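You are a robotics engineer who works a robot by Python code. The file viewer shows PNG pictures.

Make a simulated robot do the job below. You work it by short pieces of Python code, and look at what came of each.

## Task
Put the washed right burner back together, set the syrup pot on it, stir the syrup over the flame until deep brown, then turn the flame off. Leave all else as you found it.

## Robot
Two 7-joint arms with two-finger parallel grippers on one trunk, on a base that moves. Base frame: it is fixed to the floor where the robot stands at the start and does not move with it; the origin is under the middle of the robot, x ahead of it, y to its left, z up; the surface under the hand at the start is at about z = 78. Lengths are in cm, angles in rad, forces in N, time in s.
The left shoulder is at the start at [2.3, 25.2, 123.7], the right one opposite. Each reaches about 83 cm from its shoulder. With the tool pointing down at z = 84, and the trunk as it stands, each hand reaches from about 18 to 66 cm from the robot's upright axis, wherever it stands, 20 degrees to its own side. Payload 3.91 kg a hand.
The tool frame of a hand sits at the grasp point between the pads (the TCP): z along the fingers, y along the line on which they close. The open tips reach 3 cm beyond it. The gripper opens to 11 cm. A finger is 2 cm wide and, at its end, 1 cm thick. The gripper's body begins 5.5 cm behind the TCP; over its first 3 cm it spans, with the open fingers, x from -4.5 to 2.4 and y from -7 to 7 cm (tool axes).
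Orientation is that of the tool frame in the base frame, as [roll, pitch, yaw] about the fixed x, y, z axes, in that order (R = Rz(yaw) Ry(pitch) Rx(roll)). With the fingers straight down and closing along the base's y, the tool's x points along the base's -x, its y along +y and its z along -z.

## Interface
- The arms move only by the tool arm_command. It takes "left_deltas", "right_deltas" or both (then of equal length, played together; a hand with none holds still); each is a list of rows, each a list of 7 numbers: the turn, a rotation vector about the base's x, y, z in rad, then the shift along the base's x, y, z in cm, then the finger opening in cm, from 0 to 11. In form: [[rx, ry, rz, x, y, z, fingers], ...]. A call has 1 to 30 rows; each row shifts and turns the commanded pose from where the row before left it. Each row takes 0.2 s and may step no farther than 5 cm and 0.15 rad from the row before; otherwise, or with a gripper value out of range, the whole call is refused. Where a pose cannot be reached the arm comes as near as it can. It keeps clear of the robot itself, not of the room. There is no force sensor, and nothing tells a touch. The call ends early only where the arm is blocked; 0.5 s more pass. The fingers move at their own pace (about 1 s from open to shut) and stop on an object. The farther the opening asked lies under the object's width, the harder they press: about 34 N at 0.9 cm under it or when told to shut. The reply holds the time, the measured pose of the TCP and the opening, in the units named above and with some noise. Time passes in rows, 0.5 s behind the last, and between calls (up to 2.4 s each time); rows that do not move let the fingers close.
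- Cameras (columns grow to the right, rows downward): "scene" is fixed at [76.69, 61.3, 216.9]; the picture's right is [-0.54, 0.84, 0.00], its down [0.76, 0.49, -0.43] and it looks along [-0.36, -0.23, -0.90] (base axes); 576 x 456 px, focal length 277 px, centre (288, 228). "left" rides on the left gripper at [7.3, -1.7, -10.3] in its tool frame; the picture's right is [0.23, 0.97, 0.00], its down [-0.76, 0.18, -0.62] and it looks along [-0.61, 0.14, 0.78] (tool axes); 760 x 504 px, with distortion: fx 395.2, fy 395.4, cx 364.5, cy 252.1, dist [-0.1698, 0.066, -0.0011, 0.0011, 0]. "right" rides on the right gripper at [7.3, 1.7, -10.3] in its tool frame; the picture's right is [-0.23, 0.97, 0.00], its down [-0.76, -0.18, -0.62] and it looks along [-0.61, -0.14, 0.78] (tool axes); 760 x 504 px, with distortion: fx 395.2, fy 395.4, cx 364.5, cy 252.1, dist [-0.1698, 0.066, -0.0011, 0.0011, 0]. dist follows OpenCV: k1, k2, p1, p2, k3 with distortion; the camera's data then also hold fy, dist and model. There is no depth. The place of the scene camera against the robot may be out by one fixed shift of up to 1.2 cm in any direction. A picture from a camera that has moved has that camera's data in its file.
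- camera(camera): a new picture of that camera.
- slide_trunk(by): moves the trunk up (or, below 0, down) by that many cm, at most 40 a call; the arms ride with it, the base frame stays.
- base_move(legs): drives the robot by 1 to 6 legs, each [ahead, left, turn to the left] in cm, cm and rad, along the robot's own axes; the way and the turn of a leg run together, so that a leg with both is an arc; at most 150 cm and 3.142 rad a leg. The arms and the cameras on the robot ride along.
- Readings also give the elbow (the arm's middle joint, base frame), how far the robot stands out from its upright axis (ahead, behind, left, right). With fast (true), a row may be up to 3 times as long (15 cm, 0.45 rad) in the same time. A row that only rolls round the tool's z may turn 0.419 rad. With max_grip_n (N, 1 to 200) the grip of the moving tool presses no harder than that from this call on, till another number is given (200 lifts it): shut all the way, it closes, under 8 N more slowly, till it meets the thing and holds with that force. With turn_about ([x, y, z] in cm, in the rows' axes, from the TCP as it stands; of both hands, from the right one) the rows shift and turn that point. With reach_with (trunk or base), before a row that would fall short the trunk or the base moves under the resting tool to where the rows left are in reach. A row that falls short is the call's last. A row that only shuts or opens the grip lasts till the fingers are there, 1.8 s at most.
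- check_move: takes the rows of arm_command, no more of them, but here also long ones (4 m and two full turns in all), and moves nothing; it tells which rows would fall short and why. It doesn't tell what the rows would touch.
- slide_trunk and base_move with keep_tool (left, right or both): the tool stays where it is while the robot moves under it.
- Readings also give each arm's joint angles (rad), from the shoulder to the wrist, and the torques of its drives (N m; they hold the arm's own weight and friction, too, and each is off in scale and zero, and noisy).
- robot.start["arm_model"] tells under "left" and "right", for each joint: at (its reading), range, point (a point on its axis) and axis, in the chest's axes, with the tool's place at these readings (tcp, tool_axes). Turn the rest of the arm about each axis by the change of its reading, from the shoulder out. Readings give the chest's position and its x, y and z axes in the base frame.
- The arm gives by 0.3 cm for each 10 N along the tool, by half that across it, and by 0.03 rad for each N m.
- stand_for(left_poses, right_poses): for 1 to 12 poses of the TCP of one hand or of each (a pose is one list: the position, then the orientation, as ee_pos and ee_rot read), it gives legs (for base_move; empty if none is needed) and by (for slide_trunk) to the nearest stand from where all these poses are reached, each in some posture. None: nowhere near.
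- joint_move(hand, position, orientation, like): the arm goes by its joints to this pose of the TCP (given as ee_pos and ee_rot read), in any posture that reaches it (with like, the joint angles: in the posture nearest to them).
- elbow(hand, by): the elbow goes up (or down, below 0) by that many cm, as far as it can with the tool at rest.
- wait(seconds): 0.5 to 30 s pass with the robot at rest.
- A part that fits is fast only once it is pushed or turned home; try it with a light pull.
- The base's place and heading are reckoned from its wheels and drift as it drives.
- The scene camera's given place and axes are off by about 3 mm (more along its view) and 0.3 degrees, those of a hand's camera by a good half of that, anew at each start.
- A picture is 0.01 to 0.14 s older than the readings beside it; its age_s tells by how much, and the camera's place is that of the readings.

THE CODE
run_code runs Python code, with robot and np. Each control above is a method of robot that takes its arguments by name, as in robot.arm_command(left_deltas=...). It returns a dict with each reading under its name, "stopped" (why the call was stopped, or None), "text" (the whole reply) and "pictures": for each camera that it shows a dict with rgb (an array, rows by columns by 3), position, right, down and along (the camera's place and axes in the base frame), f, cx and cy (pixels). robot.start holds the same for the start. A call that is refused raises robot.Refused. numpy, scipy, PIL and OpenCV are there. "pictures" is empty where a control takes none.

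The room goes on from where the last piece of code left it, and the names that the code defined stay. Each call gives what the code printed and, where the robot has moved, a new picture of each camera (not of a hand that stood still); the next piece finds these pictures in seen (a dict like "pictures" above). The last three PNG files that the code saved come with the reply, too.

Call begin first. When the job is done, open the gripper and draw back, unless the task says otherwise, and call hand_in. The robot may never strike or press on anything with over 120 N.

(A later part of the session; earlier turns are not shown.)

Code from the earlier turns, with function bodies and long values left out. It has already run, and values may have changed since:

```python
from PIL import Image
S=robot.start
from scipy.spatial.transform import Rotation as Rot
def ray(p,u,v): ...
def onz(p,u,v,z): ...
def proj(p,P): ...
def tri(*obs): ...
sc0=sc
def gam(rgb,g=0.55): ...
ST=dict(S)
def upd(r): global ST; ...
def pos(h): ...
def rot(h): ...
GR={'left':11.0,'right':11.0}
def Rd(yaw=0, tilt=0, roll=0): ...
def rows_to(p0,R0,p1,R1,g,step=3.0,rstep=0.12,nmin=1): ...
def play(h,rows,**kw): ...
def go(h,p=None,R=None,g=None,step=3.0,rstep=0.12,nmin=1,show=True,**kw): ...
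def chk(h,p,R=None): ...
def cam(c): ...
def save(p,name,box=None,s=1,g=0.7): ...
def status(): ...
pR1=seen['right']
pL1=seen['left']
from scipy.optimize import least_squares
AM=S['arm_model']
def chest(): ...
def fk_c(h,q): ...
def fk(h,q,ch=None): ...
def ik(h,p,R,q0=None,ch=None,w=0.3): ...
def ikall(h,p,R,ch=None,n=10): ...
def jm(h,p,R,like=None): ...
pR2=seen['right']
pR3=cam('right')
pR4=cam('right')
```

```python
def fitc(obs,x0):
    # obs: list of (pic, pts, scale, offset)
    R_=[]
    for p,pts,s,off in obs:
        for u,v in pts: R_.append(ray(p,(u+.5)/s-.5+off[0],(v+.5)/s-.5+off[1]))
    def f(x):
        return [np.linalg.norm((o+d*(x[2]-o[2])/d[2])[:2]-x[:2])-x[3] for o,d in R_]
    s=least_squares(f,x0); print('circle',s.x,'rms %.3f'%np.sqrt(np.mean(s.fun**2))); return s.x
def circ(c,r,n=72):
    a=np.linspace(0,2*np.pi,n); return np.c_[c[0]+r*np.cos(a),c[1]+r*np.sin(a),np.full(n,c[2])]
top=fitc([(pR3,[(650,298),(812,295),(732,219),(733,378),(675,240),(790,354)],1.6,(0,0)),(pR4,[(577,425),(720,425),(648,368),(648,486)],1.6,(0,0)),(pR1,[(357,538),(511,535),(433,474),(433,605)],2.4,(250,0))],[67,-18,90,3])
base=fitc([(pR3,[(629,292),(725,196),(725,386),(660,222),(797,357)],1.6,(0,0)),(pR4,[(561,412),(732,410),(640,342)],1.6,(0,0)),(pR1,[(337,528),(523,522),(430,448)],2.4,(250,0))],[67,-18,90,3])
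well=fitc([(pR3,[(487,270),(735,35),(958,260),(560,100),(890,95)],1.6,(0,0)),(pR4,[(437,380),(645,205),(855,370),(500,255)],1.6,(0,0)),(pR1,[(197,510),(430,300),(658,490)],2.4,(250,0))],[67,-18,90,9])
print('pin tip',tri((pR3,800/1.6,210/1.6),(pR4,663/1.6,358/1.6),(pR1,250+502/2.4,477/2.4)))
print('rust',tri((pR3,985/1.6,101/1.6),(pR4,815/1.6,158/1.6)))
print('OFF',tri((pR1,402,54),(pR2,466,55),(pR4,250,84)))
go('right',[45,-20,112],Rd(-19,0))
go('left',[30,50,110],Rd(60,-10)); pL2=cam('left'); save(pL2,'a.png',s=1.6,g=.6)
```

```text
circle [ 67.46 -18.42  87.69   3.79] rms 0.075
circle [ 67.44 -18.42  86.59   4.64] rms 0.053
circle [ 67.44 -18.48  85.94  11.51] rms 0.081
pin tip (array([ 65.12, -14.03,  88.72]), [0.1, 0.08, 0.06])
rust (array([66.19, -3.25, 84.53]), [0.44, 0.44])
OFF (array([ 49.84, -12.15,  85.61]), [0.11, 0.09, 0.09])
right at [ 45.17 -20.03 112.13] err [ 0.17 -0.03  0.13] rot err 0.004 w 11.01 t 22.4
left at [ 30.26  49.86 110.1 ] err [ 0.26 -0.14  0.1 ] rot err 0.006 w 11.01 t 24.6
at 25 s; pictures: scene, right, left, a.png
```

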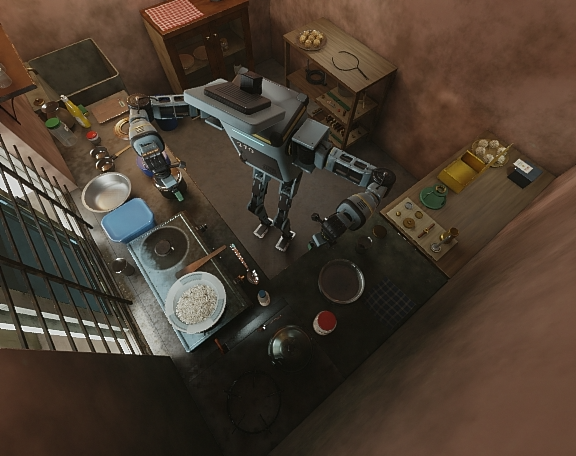

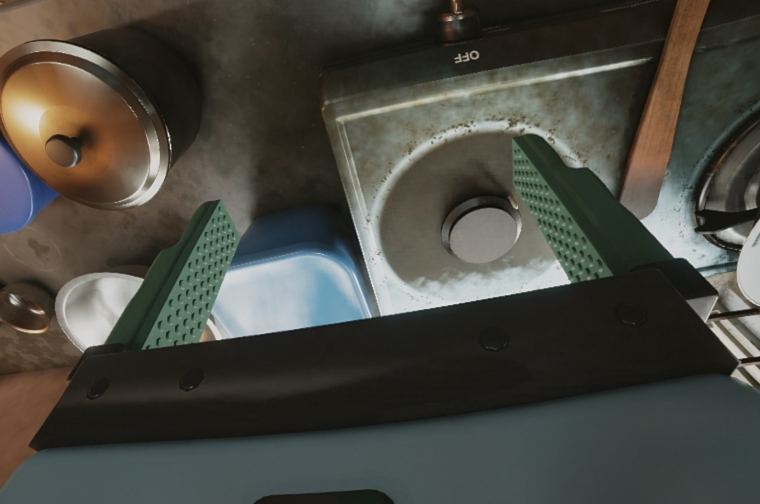

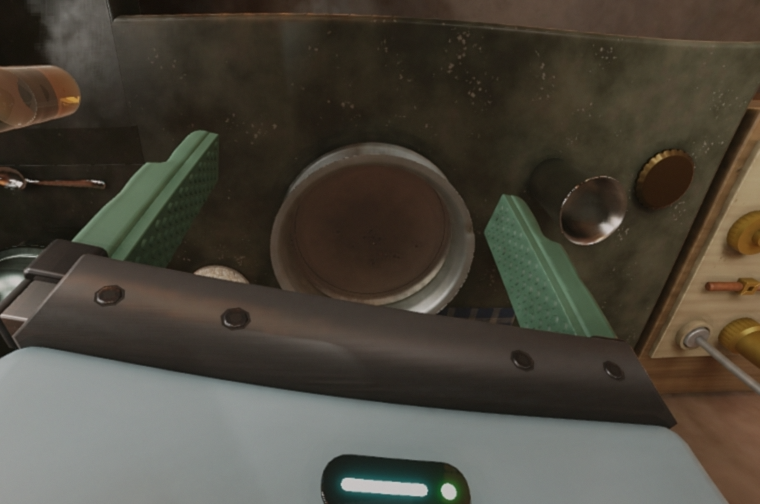

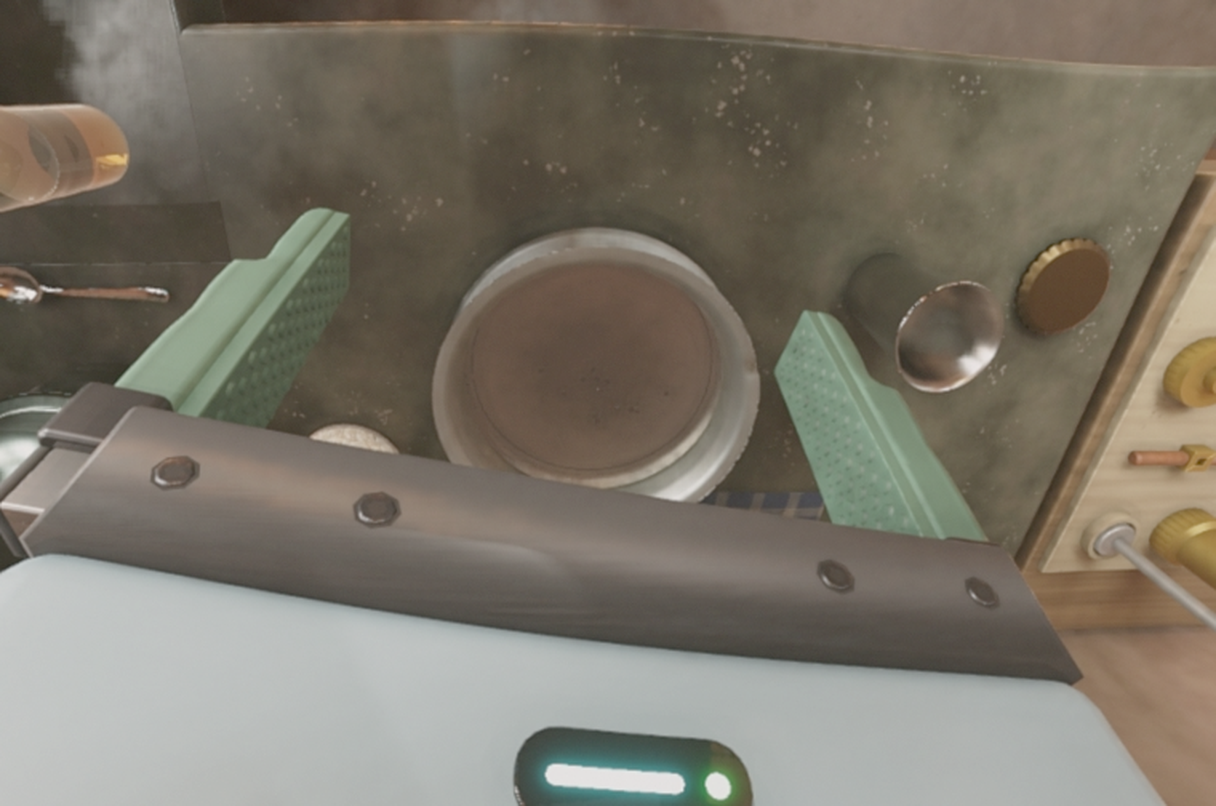

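```python
go('left',[30,60,103],Rd(70,-20)); pL3=cam('left'); save(pL3,'a.png',s=1.6,g=.6)
go('left',[12,58,103],Rd(90,-15)); pL4=cam('left'); save(pL4,'b.png',s=1.6,g=.6)
print(ST['left_joint angles'])
go('left',[-3,56,92],Rd(90,0)); pL5=cam('left'); save(pL5,'c.png',s=1.6,g=.6)
print(ST['left_joint angles'])
```

```text
left at [ 29.84  59.97 102.85] err [-0.16 -0.03 -0.15] rot err 0.006 w 11.01 t 26.1
left at [ 11.91  57.98 103.09] err [-0.09 -0.02  0.09] rot err 0.007 w 11.01 t 27.8
[1.686, 2.279, -1.604, 2.032, -1.307, 1.494, -1.852]
left at [-2.83 56.09 91.78] err [ 0.17  0.09 -0.22] rot err 0.004 w 11.01 t 29.6
[1.375, 2.539, -2.065, 2.218, -1.728, 0.778, -1.92]
at 30 s; pictures: scene, left, a.png, b.png, c.png
```

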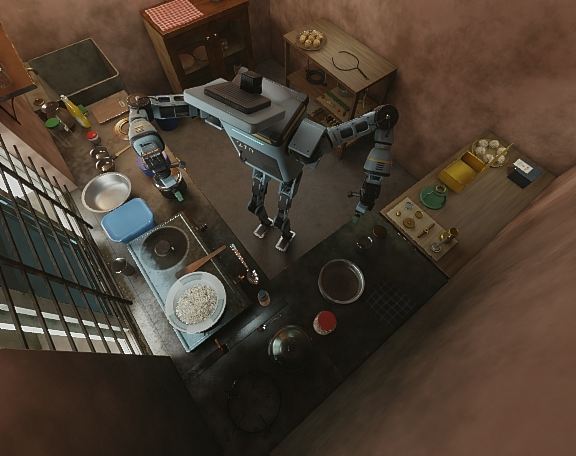

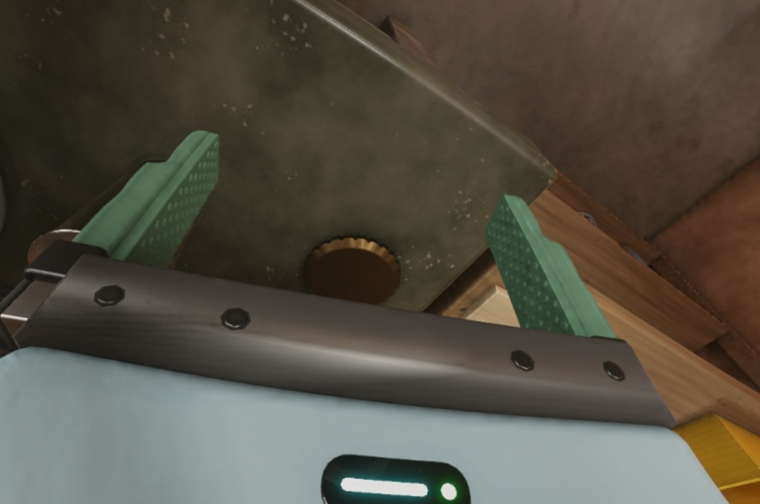

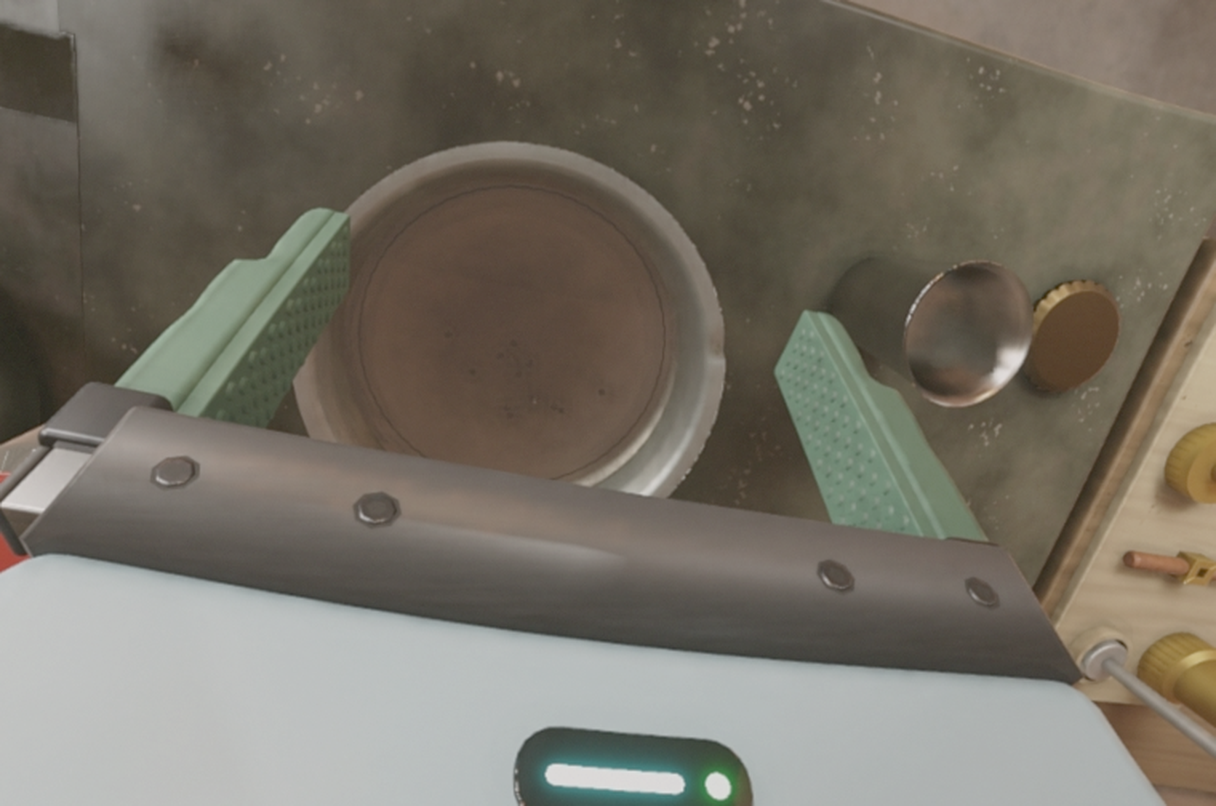

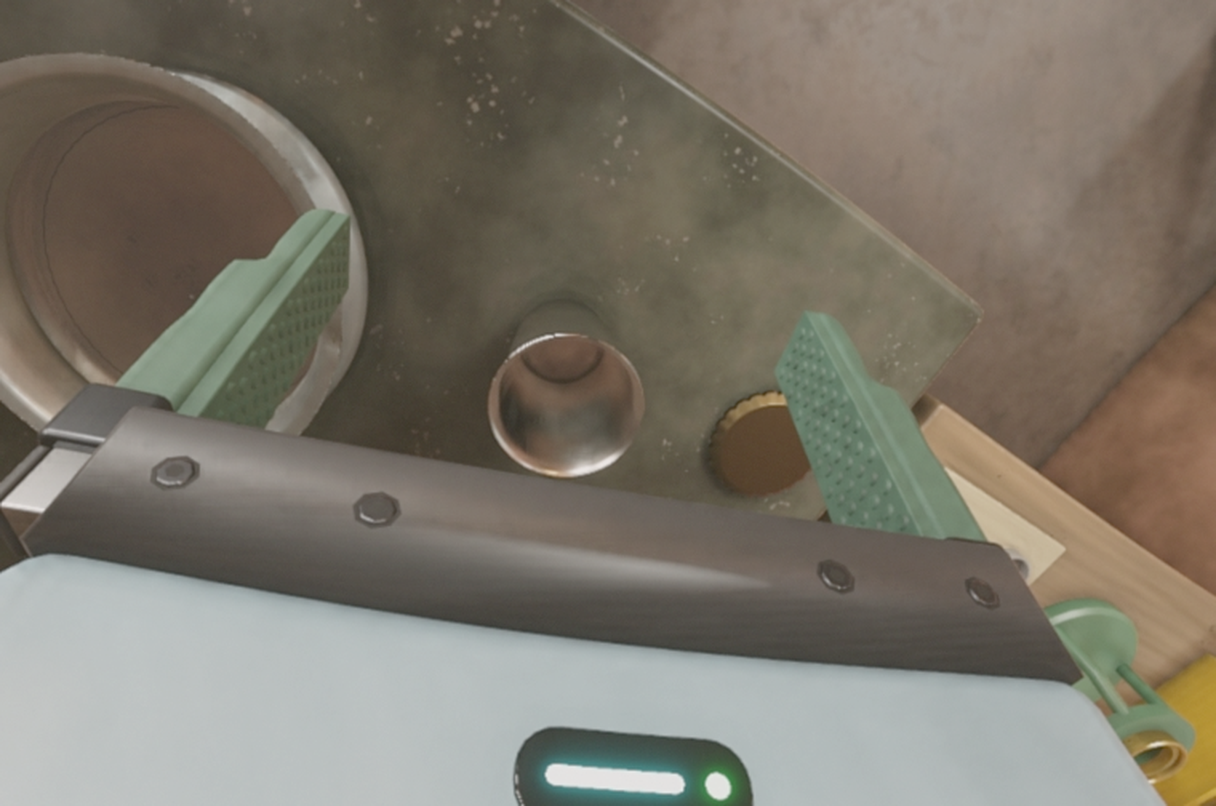

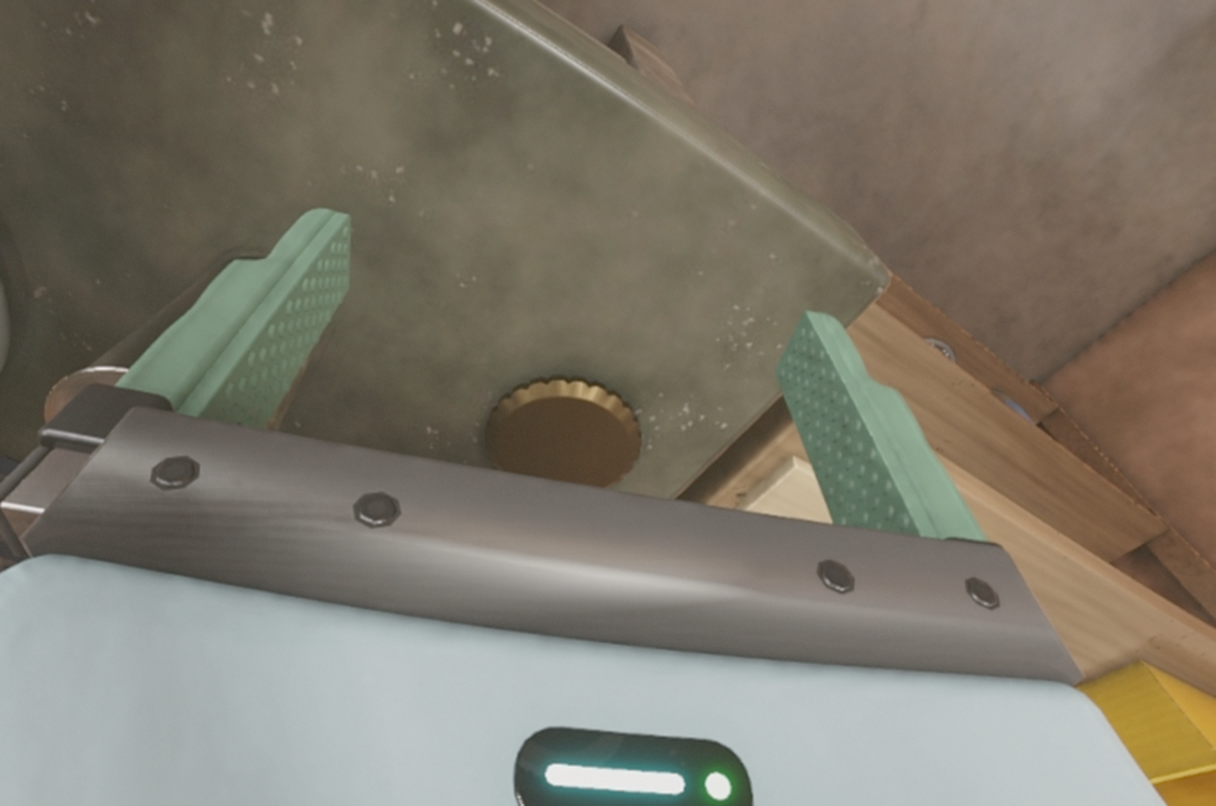

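```python
o=(0,0)
potrim=fitc([(pL3,[(500,141),(724,350),(350,207),(295,385),(660,200),(675,485)],1.6,o),(pL2,[(432,395),(760,385),(600,247),(705,497),(450,460),(480,290)],1.6,o),(pL4,[(80,53),(369,290),(300,435),(0,385)],1.6,o)],[33,64,88,10])
tum=fitc([(pL4,[(488,405),(645,405),(566,333),(566,477)],1.6,o),(pL3,[(904,345),(1032,320),(980,261),(955,407)],1.6,o),(pL2,[(895,348),(1003,325),(962,281),(935,392)],1.6,o)],[9,64,88,4])
disc=fitc([(pL5,[(488,445),(638,445),(562,396)],1.6,o),(pL4,[(712,455),(760,495),(765,405)],1.6,o),(pL3,[(1119,325),(1090,289),(1060,393)],1.6,o),(pL2,[(1109,277),(1025,305),(1080,249),(1050,334)],1.6,o)],[-4,68,80,4])
print('speck',tri((pL3,477/1.6,66/1.6),(pL2,498/1.6,79/1.6)),tri((pL3,505/1.6,76/1.6),(pL4,247/1.6,8/1.6)))
print('speck',tri((pL3,713/1.6,42/1.6),(pL2,722/1.6,88/1.6),(pL4,455/1.6,33/1.6)))
print('corner',tri((pL4,980/1.6,312/1.6),(pL5,890/1.6,275/1.6)))
print('bottom spot',tri((pL3,601/1.6,392/1.6),(pL2,665/1.6,394/1.6)))
inner=fitc([(pL3,[(360,330),(665,330),(510,186),(560,478)],1.6,o),(pL2,[(472,365),(712,360),(590,470)],1.6,o),(pL4,[(43,225),(150,106),(80,340)],1.6,o)],[33,64,80,8])
save(pL5,'a.png',(280,210,430,320),7,g=.55)
save(pL2,'b.png',(610,120,720,230),8,g=.55)
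```

```text
circle [32.77 65.37 83.42 11.42] rms 0.237
circle [10.11 65.54 87.87  3.7 ] rms 0.088
circle [-5.03 70.12 78.78  3.65] rms 0.149
speck (array([34.55, 43.26, 45.61]), [0.69, 0.69]) (array([30.79, 50.28, 77.17]), [0.21, 0.21])
speck (array([19.02, 49.25, 77.1 ]), [0.3, 0.75, 0.58])
corner (array([-18.06,  58.03,  76.31]), [0.03, 0.03])
bottom spot (array([27.96, 68.83, 78.4 ]), [0.1, 0.1])
circle [32.73 64.96 79.16  8.94] rms 0.151
at 30 s; pictures: a.png, b.png
```

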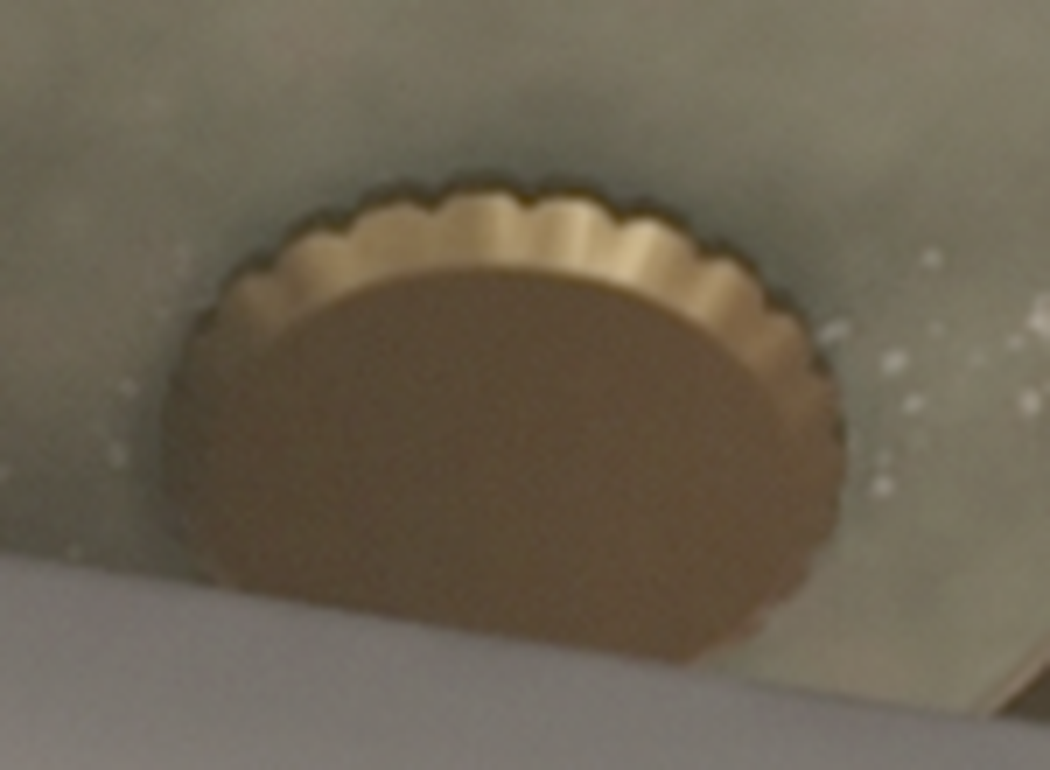

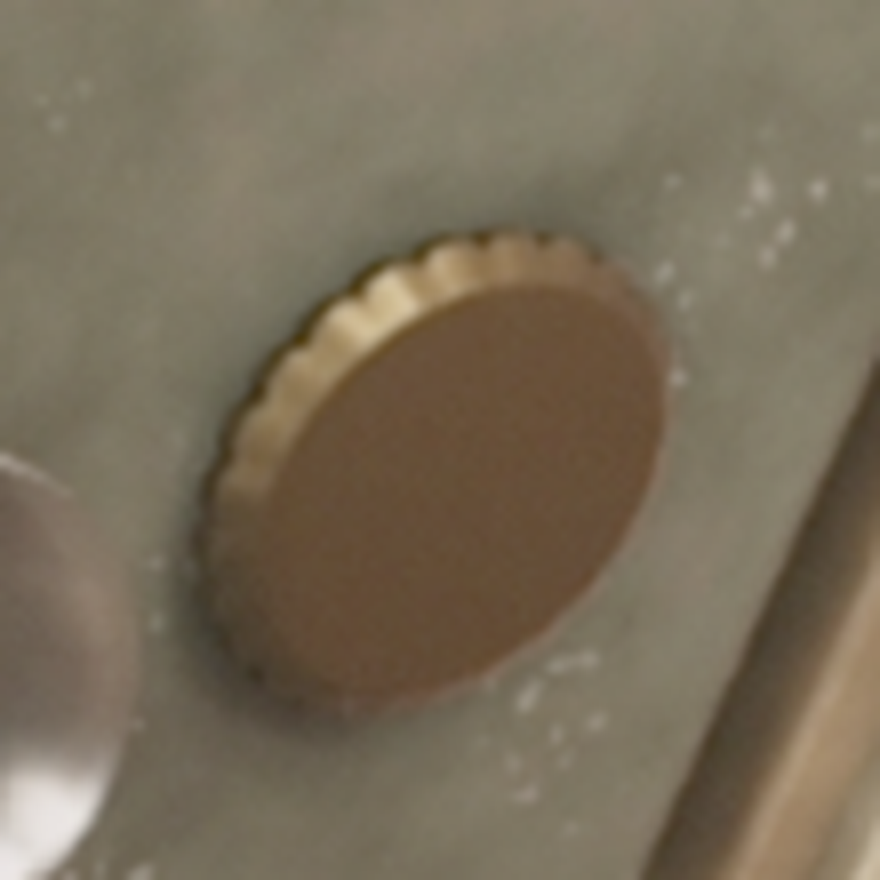

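```python
for z in(120,130,140,150,160,180): print(z,onz(sc0,170,356,z),onz(sc0,0,350,z),onz(sc0,225,456,z))
go('left',[-1,54,104],Rd(85,0))
go('left',[35,50,112],Rd(30,0))
go('left',[60,45,112],Rd(15,25)); pL6=cam('left'); save(pL6,'a.png',s=1.6,g=.55)
print(ST['left_joint angles'])
```

```text
120 [ 95.72  29.02 120.  ] [123.9  -17.94 120.  ] [106.14  59.45 120.  ]
130 [ 93.76  32.35 130.  ] [119.03  -9.76 130.  ] [103.1   59.64 130.  ]
140 [ 91.79  35.68 140.  ] [114.16  -1.58 140.  ] [100.06  59.83 140.  ]
150 [ 89.83  39.01 150.  ] [109.29   6.59 150.  ] [ 97.02  60.02 150.  ]
160 [ 87.87  42.35 160.  ] [104.41  14.77 160.  ] [ 93.98  60.21 160.  ]
180 [ 83.94  49.01 180.  ] [ 94.67  31.13 180.  ] [ 87.9  60.6 180. ]
left at [ -1.59  54.68 100.68] err [-0.59  0.68 -3.32] rot err 0.026 w 11.01 t 31.1
left at [  1.23  54.3  101.03] err [-33.77   4.3  -10.97] rot err 0.912 w 11.01 t 32.1
left at [  2.38  54.17 101.02] err [-57.62   9.17 -10.98] rot err 1.228 w 11.01 t 32.6
[0.305, 2.56, -1.588, 2.393, -0.375, 0.173, -2.937]
at 33 s; pictures: scene, left, a.png
```

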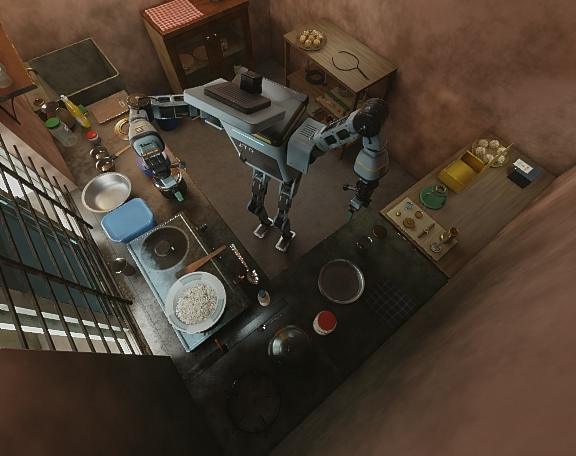

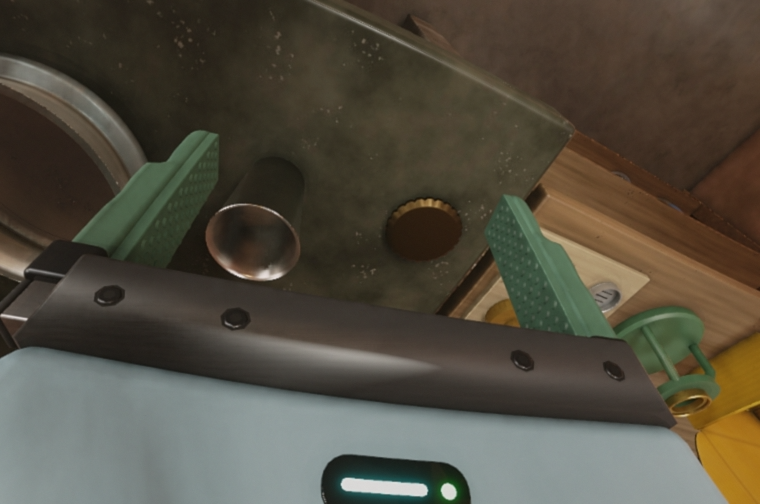

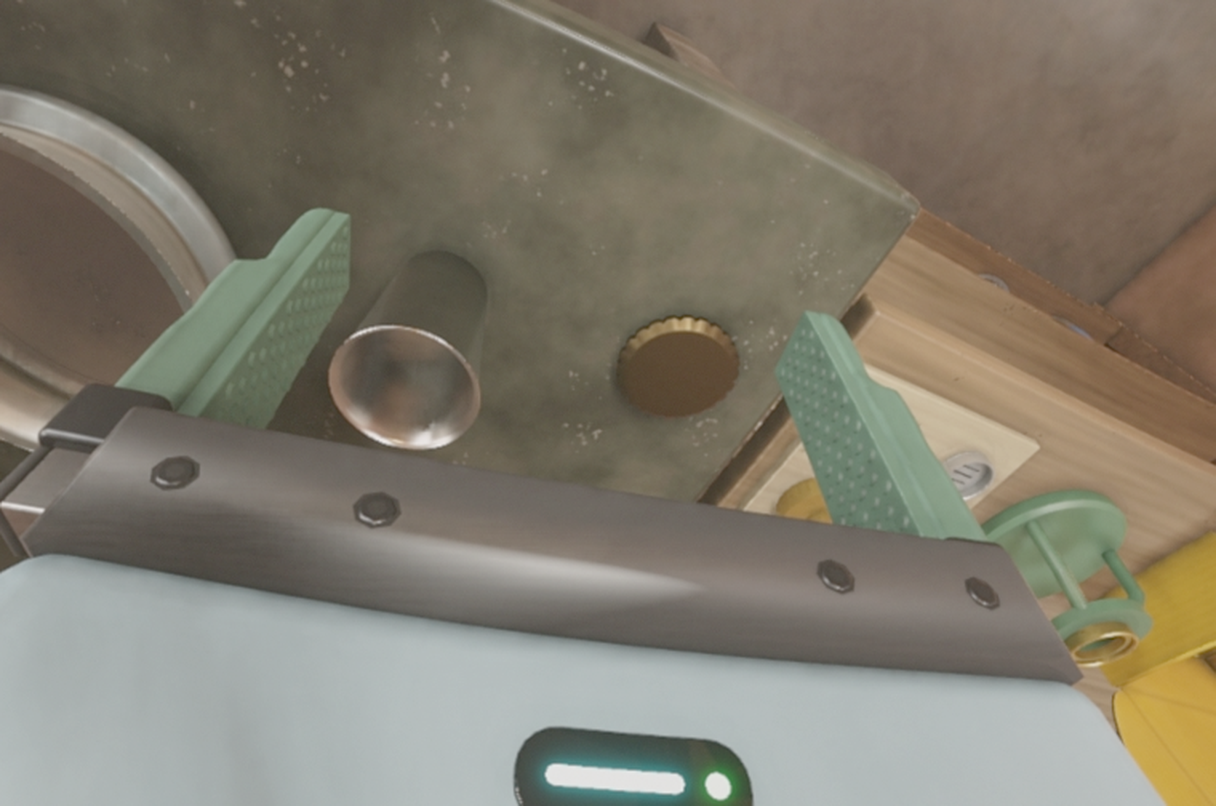

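```python
print(ST['text'][:600])
pL5b=seen['left']
def go(h,p=None,R=None,g=None,step=3.0,rstep=0.12,nmin=1,show=True,tol=1.5,**kw):
    if g is not None: GR[h]=g
    p=pos(h) if p is None else np.array(p,float); R=rot(h) if R is None else R
    r=play(h,rows_to(pos(h),rot(h),p,R,GR[h],step,rstep,nmin),**kw)
    e=np.linalg.norm(pos(h)-p); re=(rot(h)*R.inv()).magnitude()
    if show: print(h,'at',pos(h),'err',pos(h)-p,'rot err %.3f'%re,'w',ST[h+'_gripper_width'],'t',ST['t'],'q',np.round(ST[h+'_joint angles'],2))
    if r.get('stopped') or e>tol or re>0.15: raise RuntimeError('fell short: '+r['text'][:400])
    return r
jm('left',[35,52,112],Rd(30,0),[1.72,1.3,-1.5,1.8,-1.5,1.7,-2.2])
go('left',[60,45,112],Rd(15,25)); pL6=cam('left'); save(pL6,'a.png',s=1.6,g=.55)
```

```text
taken
left at [ 34.96  51.96 111.97] q [1.623, 1.564, -1.152, 1.873, -1.501, 1.796, -2.302] t 36.5
left at [ 59.86  45.   111.93] err [-0.14  0.   -0.07] rot err 0.007 w 11.01 t 38.8 q [ 1.66  0.98 -1.17  1.4  -1.96  1.47 -2.51]
at 39 s; pictures: scene, left, a.png
```

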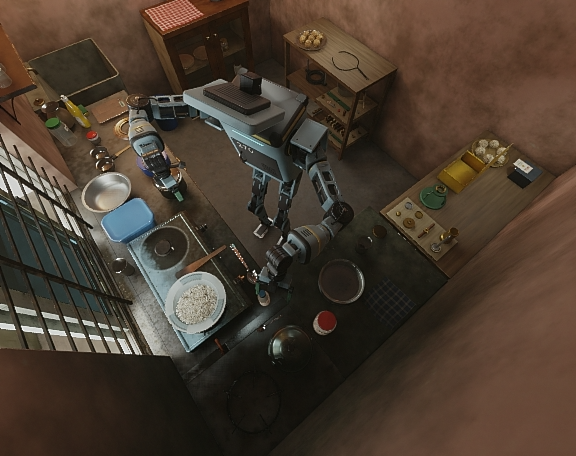

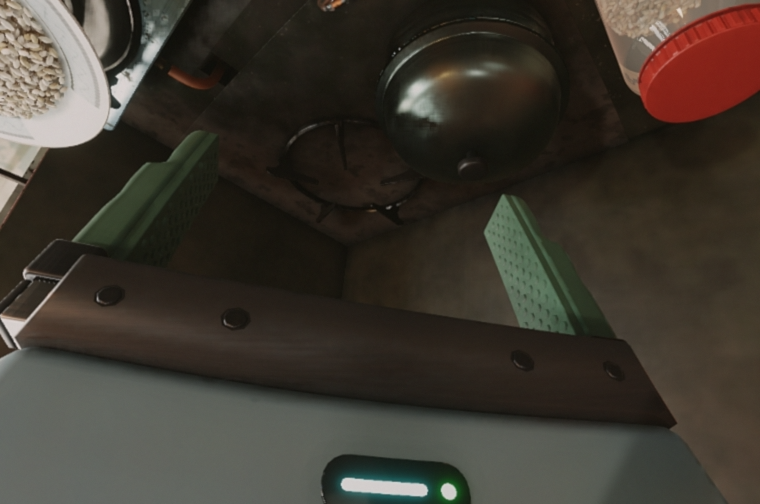

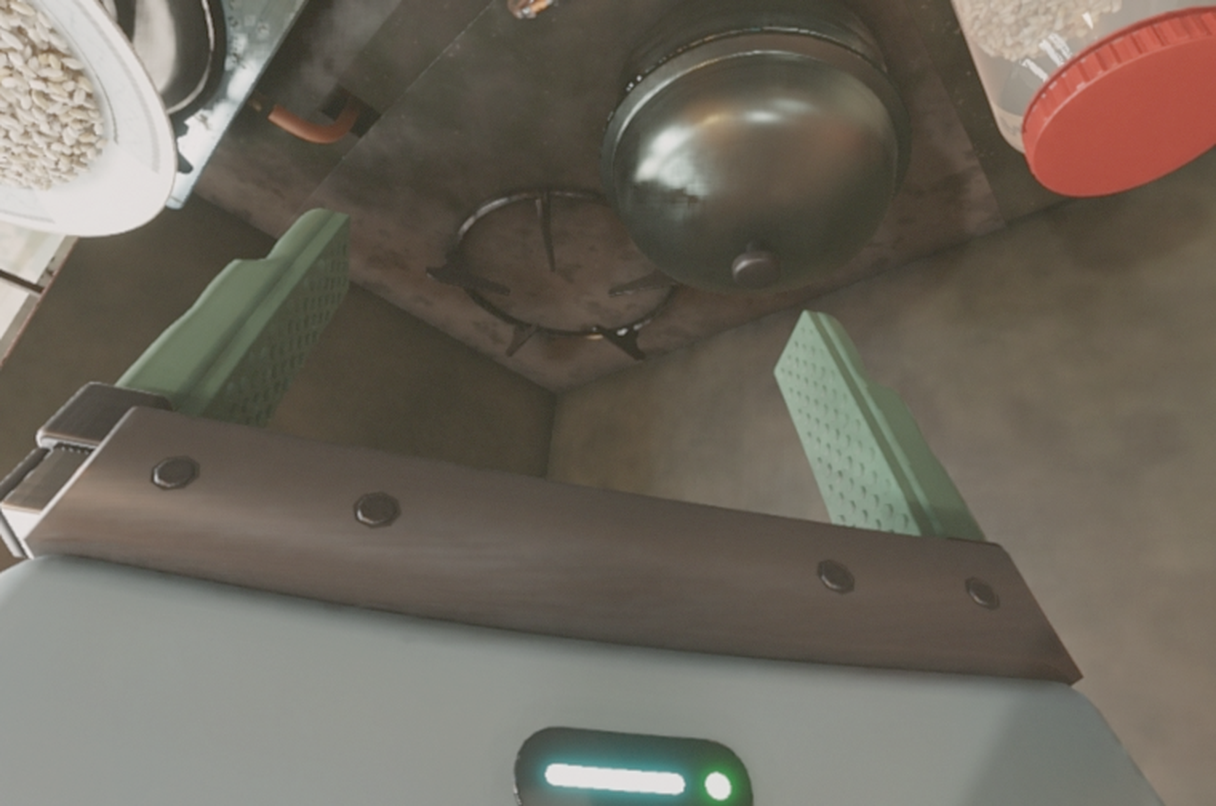

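```python
go('left',[66,40,112],Rd(15,10)); pL7=cam('left'); save(pL7,'a.png',s=1.6,g=.5)
go('right',[42,-12,105],Rd(-10,5))
go('right',[56,-3,97],Rd(30,25)); pR5=cam('right'); save(pR5,'b.png',s=1.6,g=.6)
```

```text
left at [ 65.96  40.13 112.1 ] err [-0.04  0.13  0.1 ] rot err 0.008 w 11.01 t 40.0 q [ 1.81  0.53 -1.22  0.67 -1.91  1.62 -2.79]
right at [ 42.2  -11.98 104.84] err [ 0.2   0.02 -0.16] rot err 0.003 w 11.01 t 41.3 q [ 1.96  0.58 -1.75  1.97  1.57 -1.44  1.56]
right at [55.8  -2.98 97.17] err [-0.2   0.02  0.17] rot err 0.008 w 11.01 t 43.2 q [ 1.79  0.34 -1.81  1.52  1.25 -0.99  0.78]
at 43 s; pictures: scene, right, left, a.png, b.png
```

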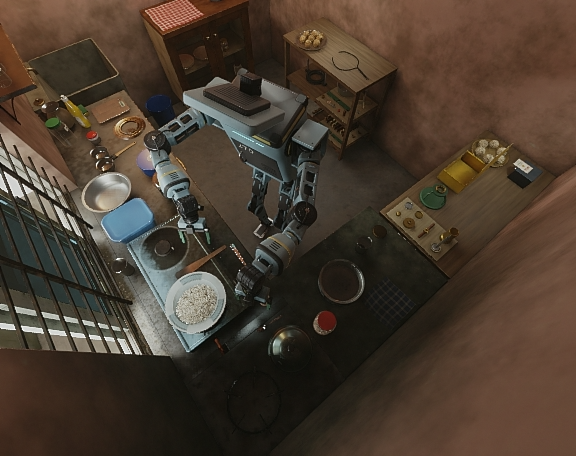

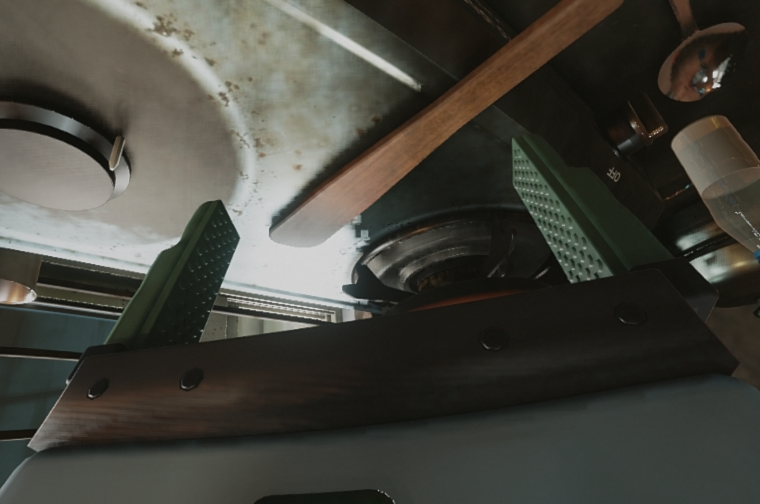

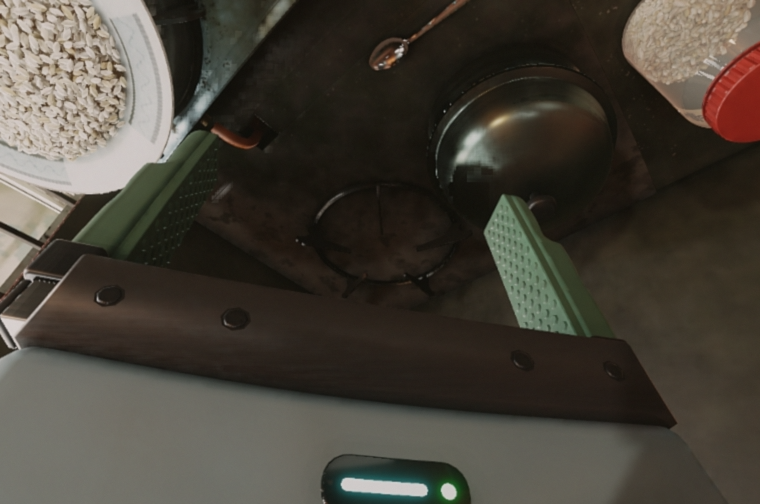

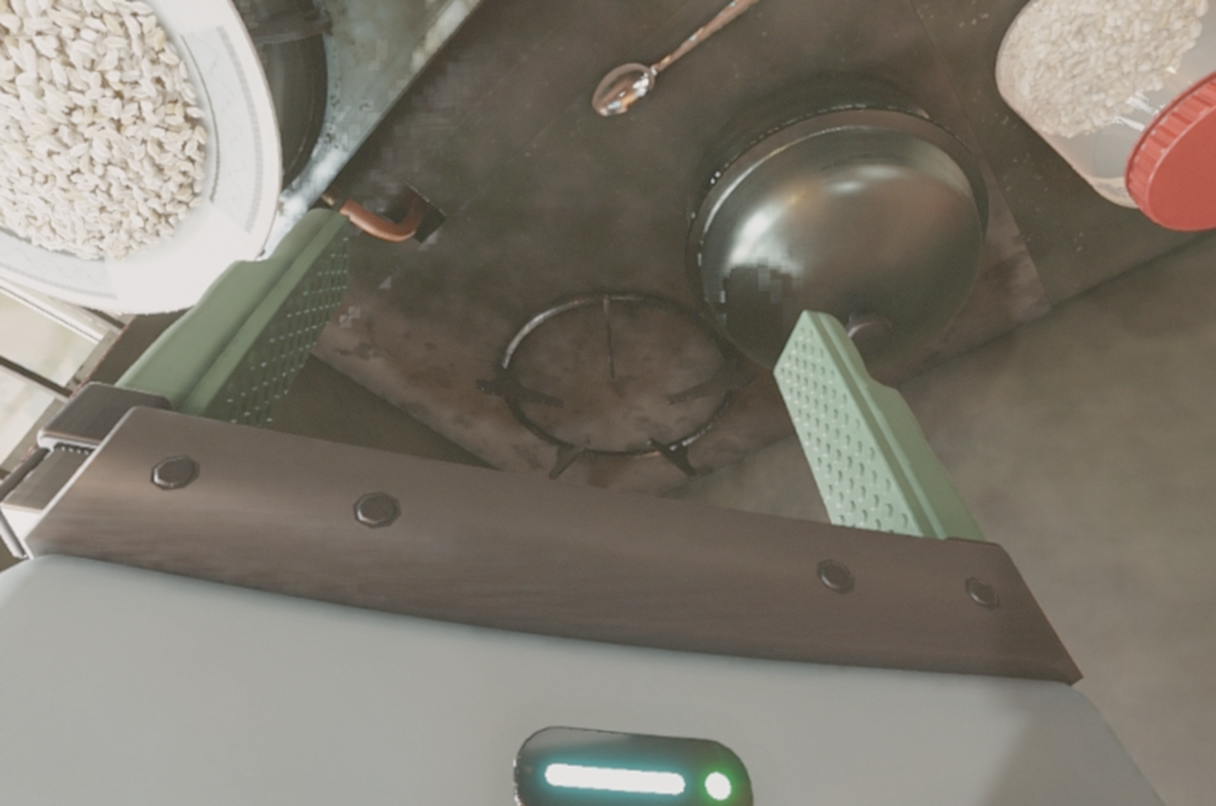

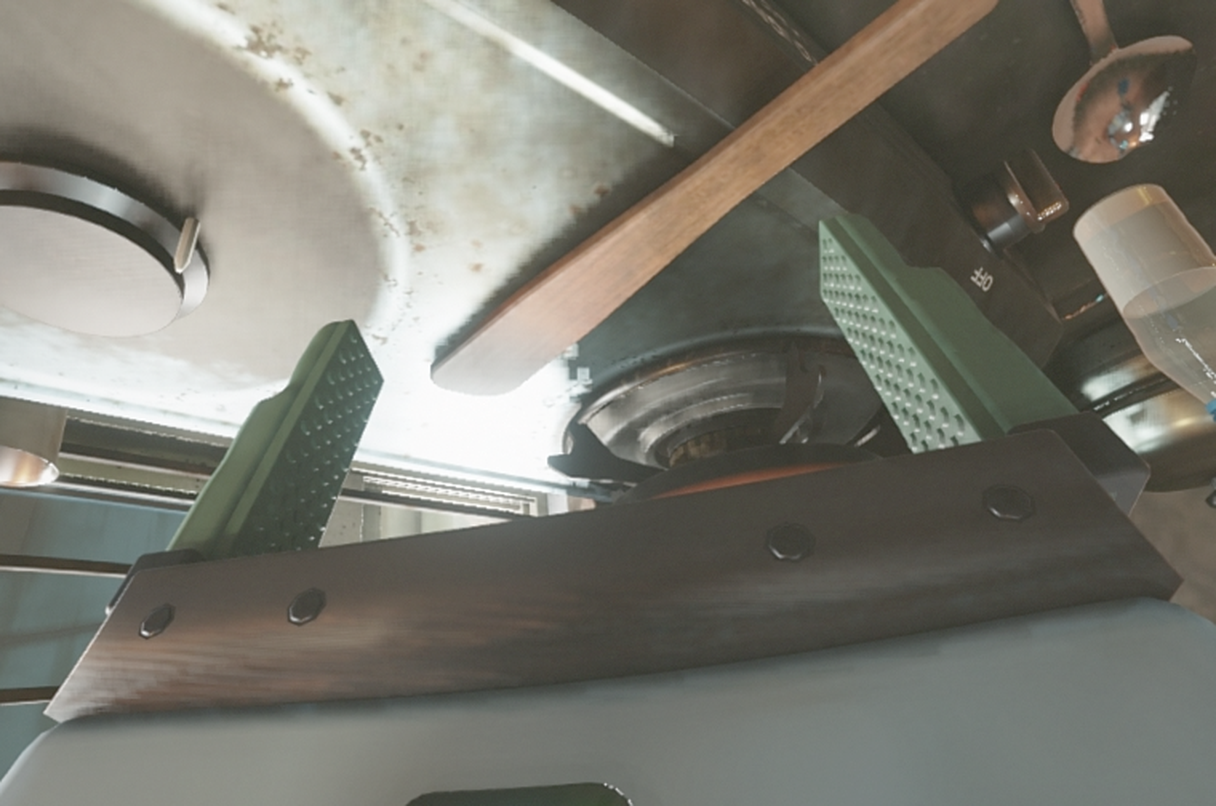

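```python
def save(p,name,box=None,s=1,g=0.7,flip=False):
    im=Image.fromarray(gam(p['rgb'],g))
    if box: im=im.crop(box)
    im=im.resize((int(im.width*s),int(im.height*s)),Image.LANCZOS)
    if flip: im=im.rotate(180)
    im.save(name)
save(pR5,'a.png',(330,180,600,330),4.5,.5,True)
go('right',[44,-12,105],Rd(-10,10))
go('left',[45,35,112],Rd(0,0))
go('right',[37,-9,92],Rd(-19,10)); pR6=cam('right'); save(pR6,'b.png',s=1.6,g=.55,flip=True)
```

```text
right at [ 43.85 -11.99 104.97] err [-0.15  0.01 -0.03] rot err 0.007 w 11.01 t 45.1 q [ 1.97  0.57 -1.76  1.97  1.48 -1.43  1.58]
left at [ 45.15  34.91 111.98] err [ 0.15 -0.09 -0.02] rot err 0.011 w 11.01 t 47.2 q [ 1.69  1.05 -1.19  1.81 -1.57  1.86 -2.39]
right at [37.06 -9.   91.87] err [ 0.06  0.   -0.13] rot err 0.010 w 11.01 t 48.9 q [ 1.74  0.45 -1.92  2.07  1.17 -1.35  2.03]
at 49 s; pictures: scene, right, left, a.png, b.png
```

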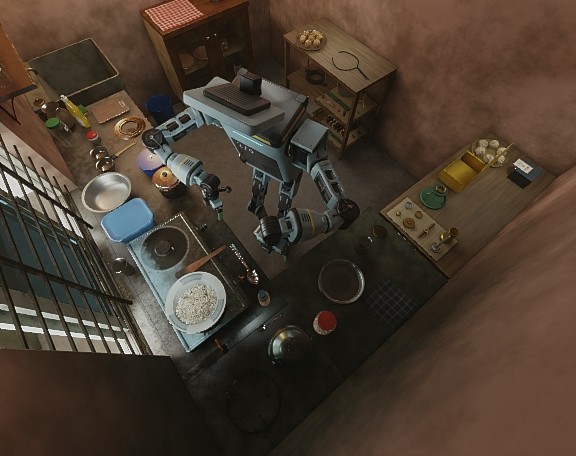

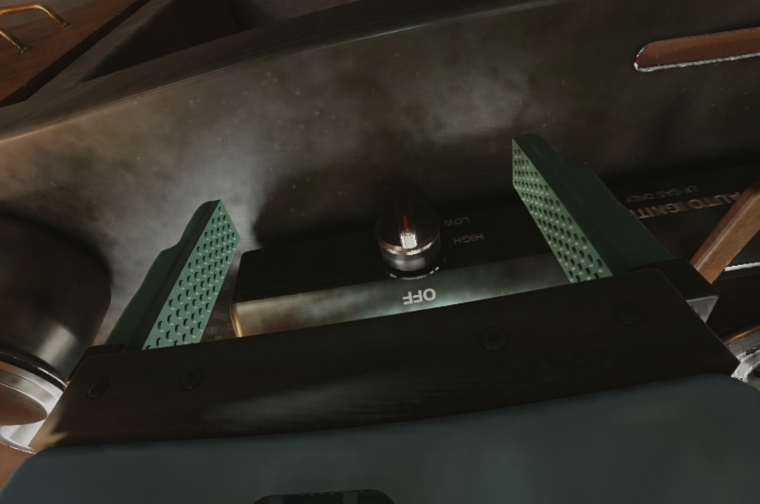

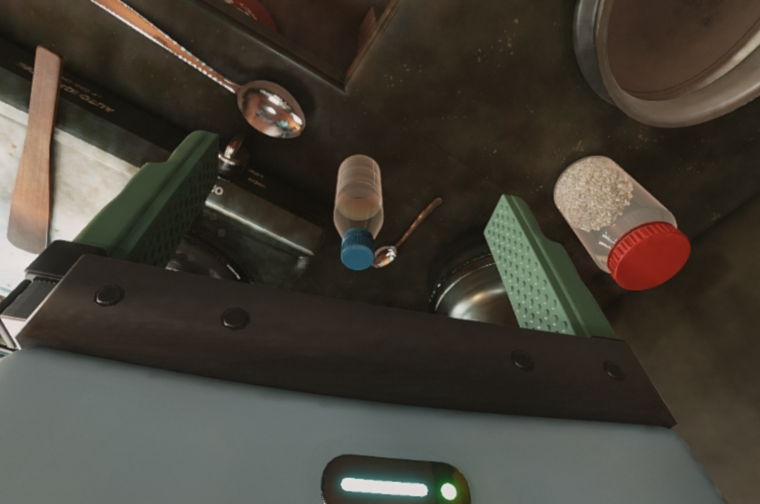

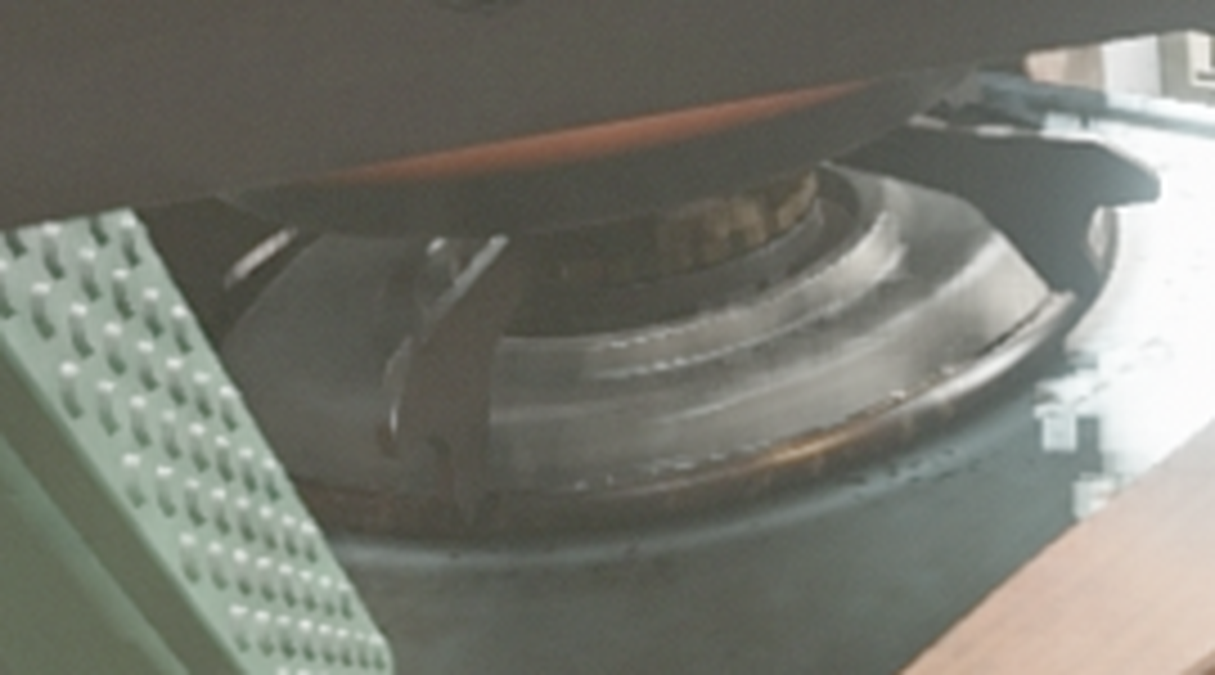

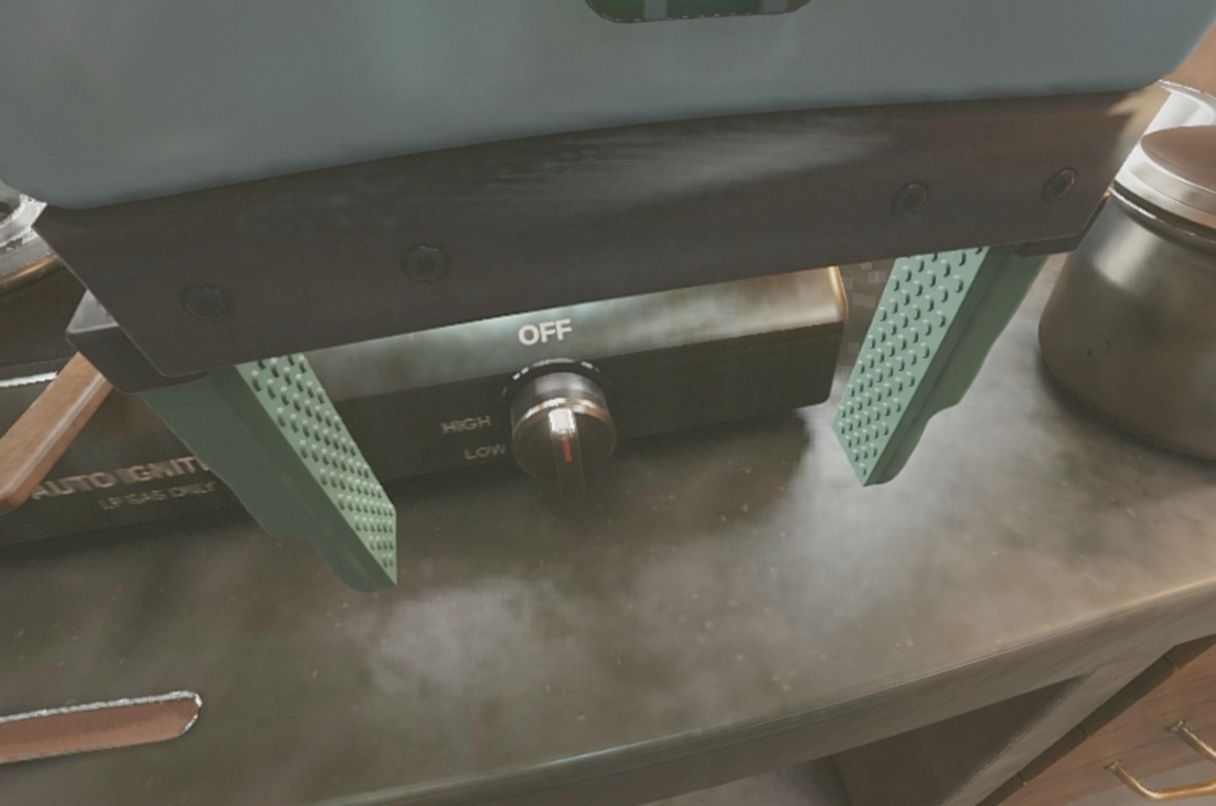

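```python
go('right',[38,-17,89],Rd(10,25)); pR7=cam('right'); save(pR7,'a.png',s=1.6,g=.55,flip=True)
go('right',[38,-15,105],Rd(-19,0))
for p_,R_ in (([28,22,72],Rd(-10,20)),([30,22,80],Rd(-10,10))): chk('left',p_,R_)
print(onz(seen['left'],346,90,77.5), onz(pL1,326,76,77.5),onz(pR6,100,115,77.5),onz(pR6,480,3,77.5))
```

```text
right at [ 38.   -17.24  89.17] err [ 0.   -0.24  0.17] rot err 0.005 w 11.01 t 50.3 q [ 1.77  0.74 -2.17  2.24  0.64 -1.1   1.66]
right at [ 38.   -14.88 104.84] err [ 0.    0.12 -0.16] rot err 0.005 w 11.01 t 51.9 q [ 2.07  0.68 -1.86  2.1   1.69 -1.36  1.71]
left hand would fall short: row 10 (row 10: joint 5 at its end (1 is at the shoulder); short by 2.2 cm and 0.017 rad; another posture of the arm reaches the last pose; with reach_with the robot looks for a place from which the rows are in reach)
every row is in reach
[50.53 34.25 77.5 ] [50.06 36.8  77.5 ] [ 30.73 -24.99  77.5 ] [38.05 -1.71 77.5 ]
at 52 s; pictures: scene, right, a.png
```

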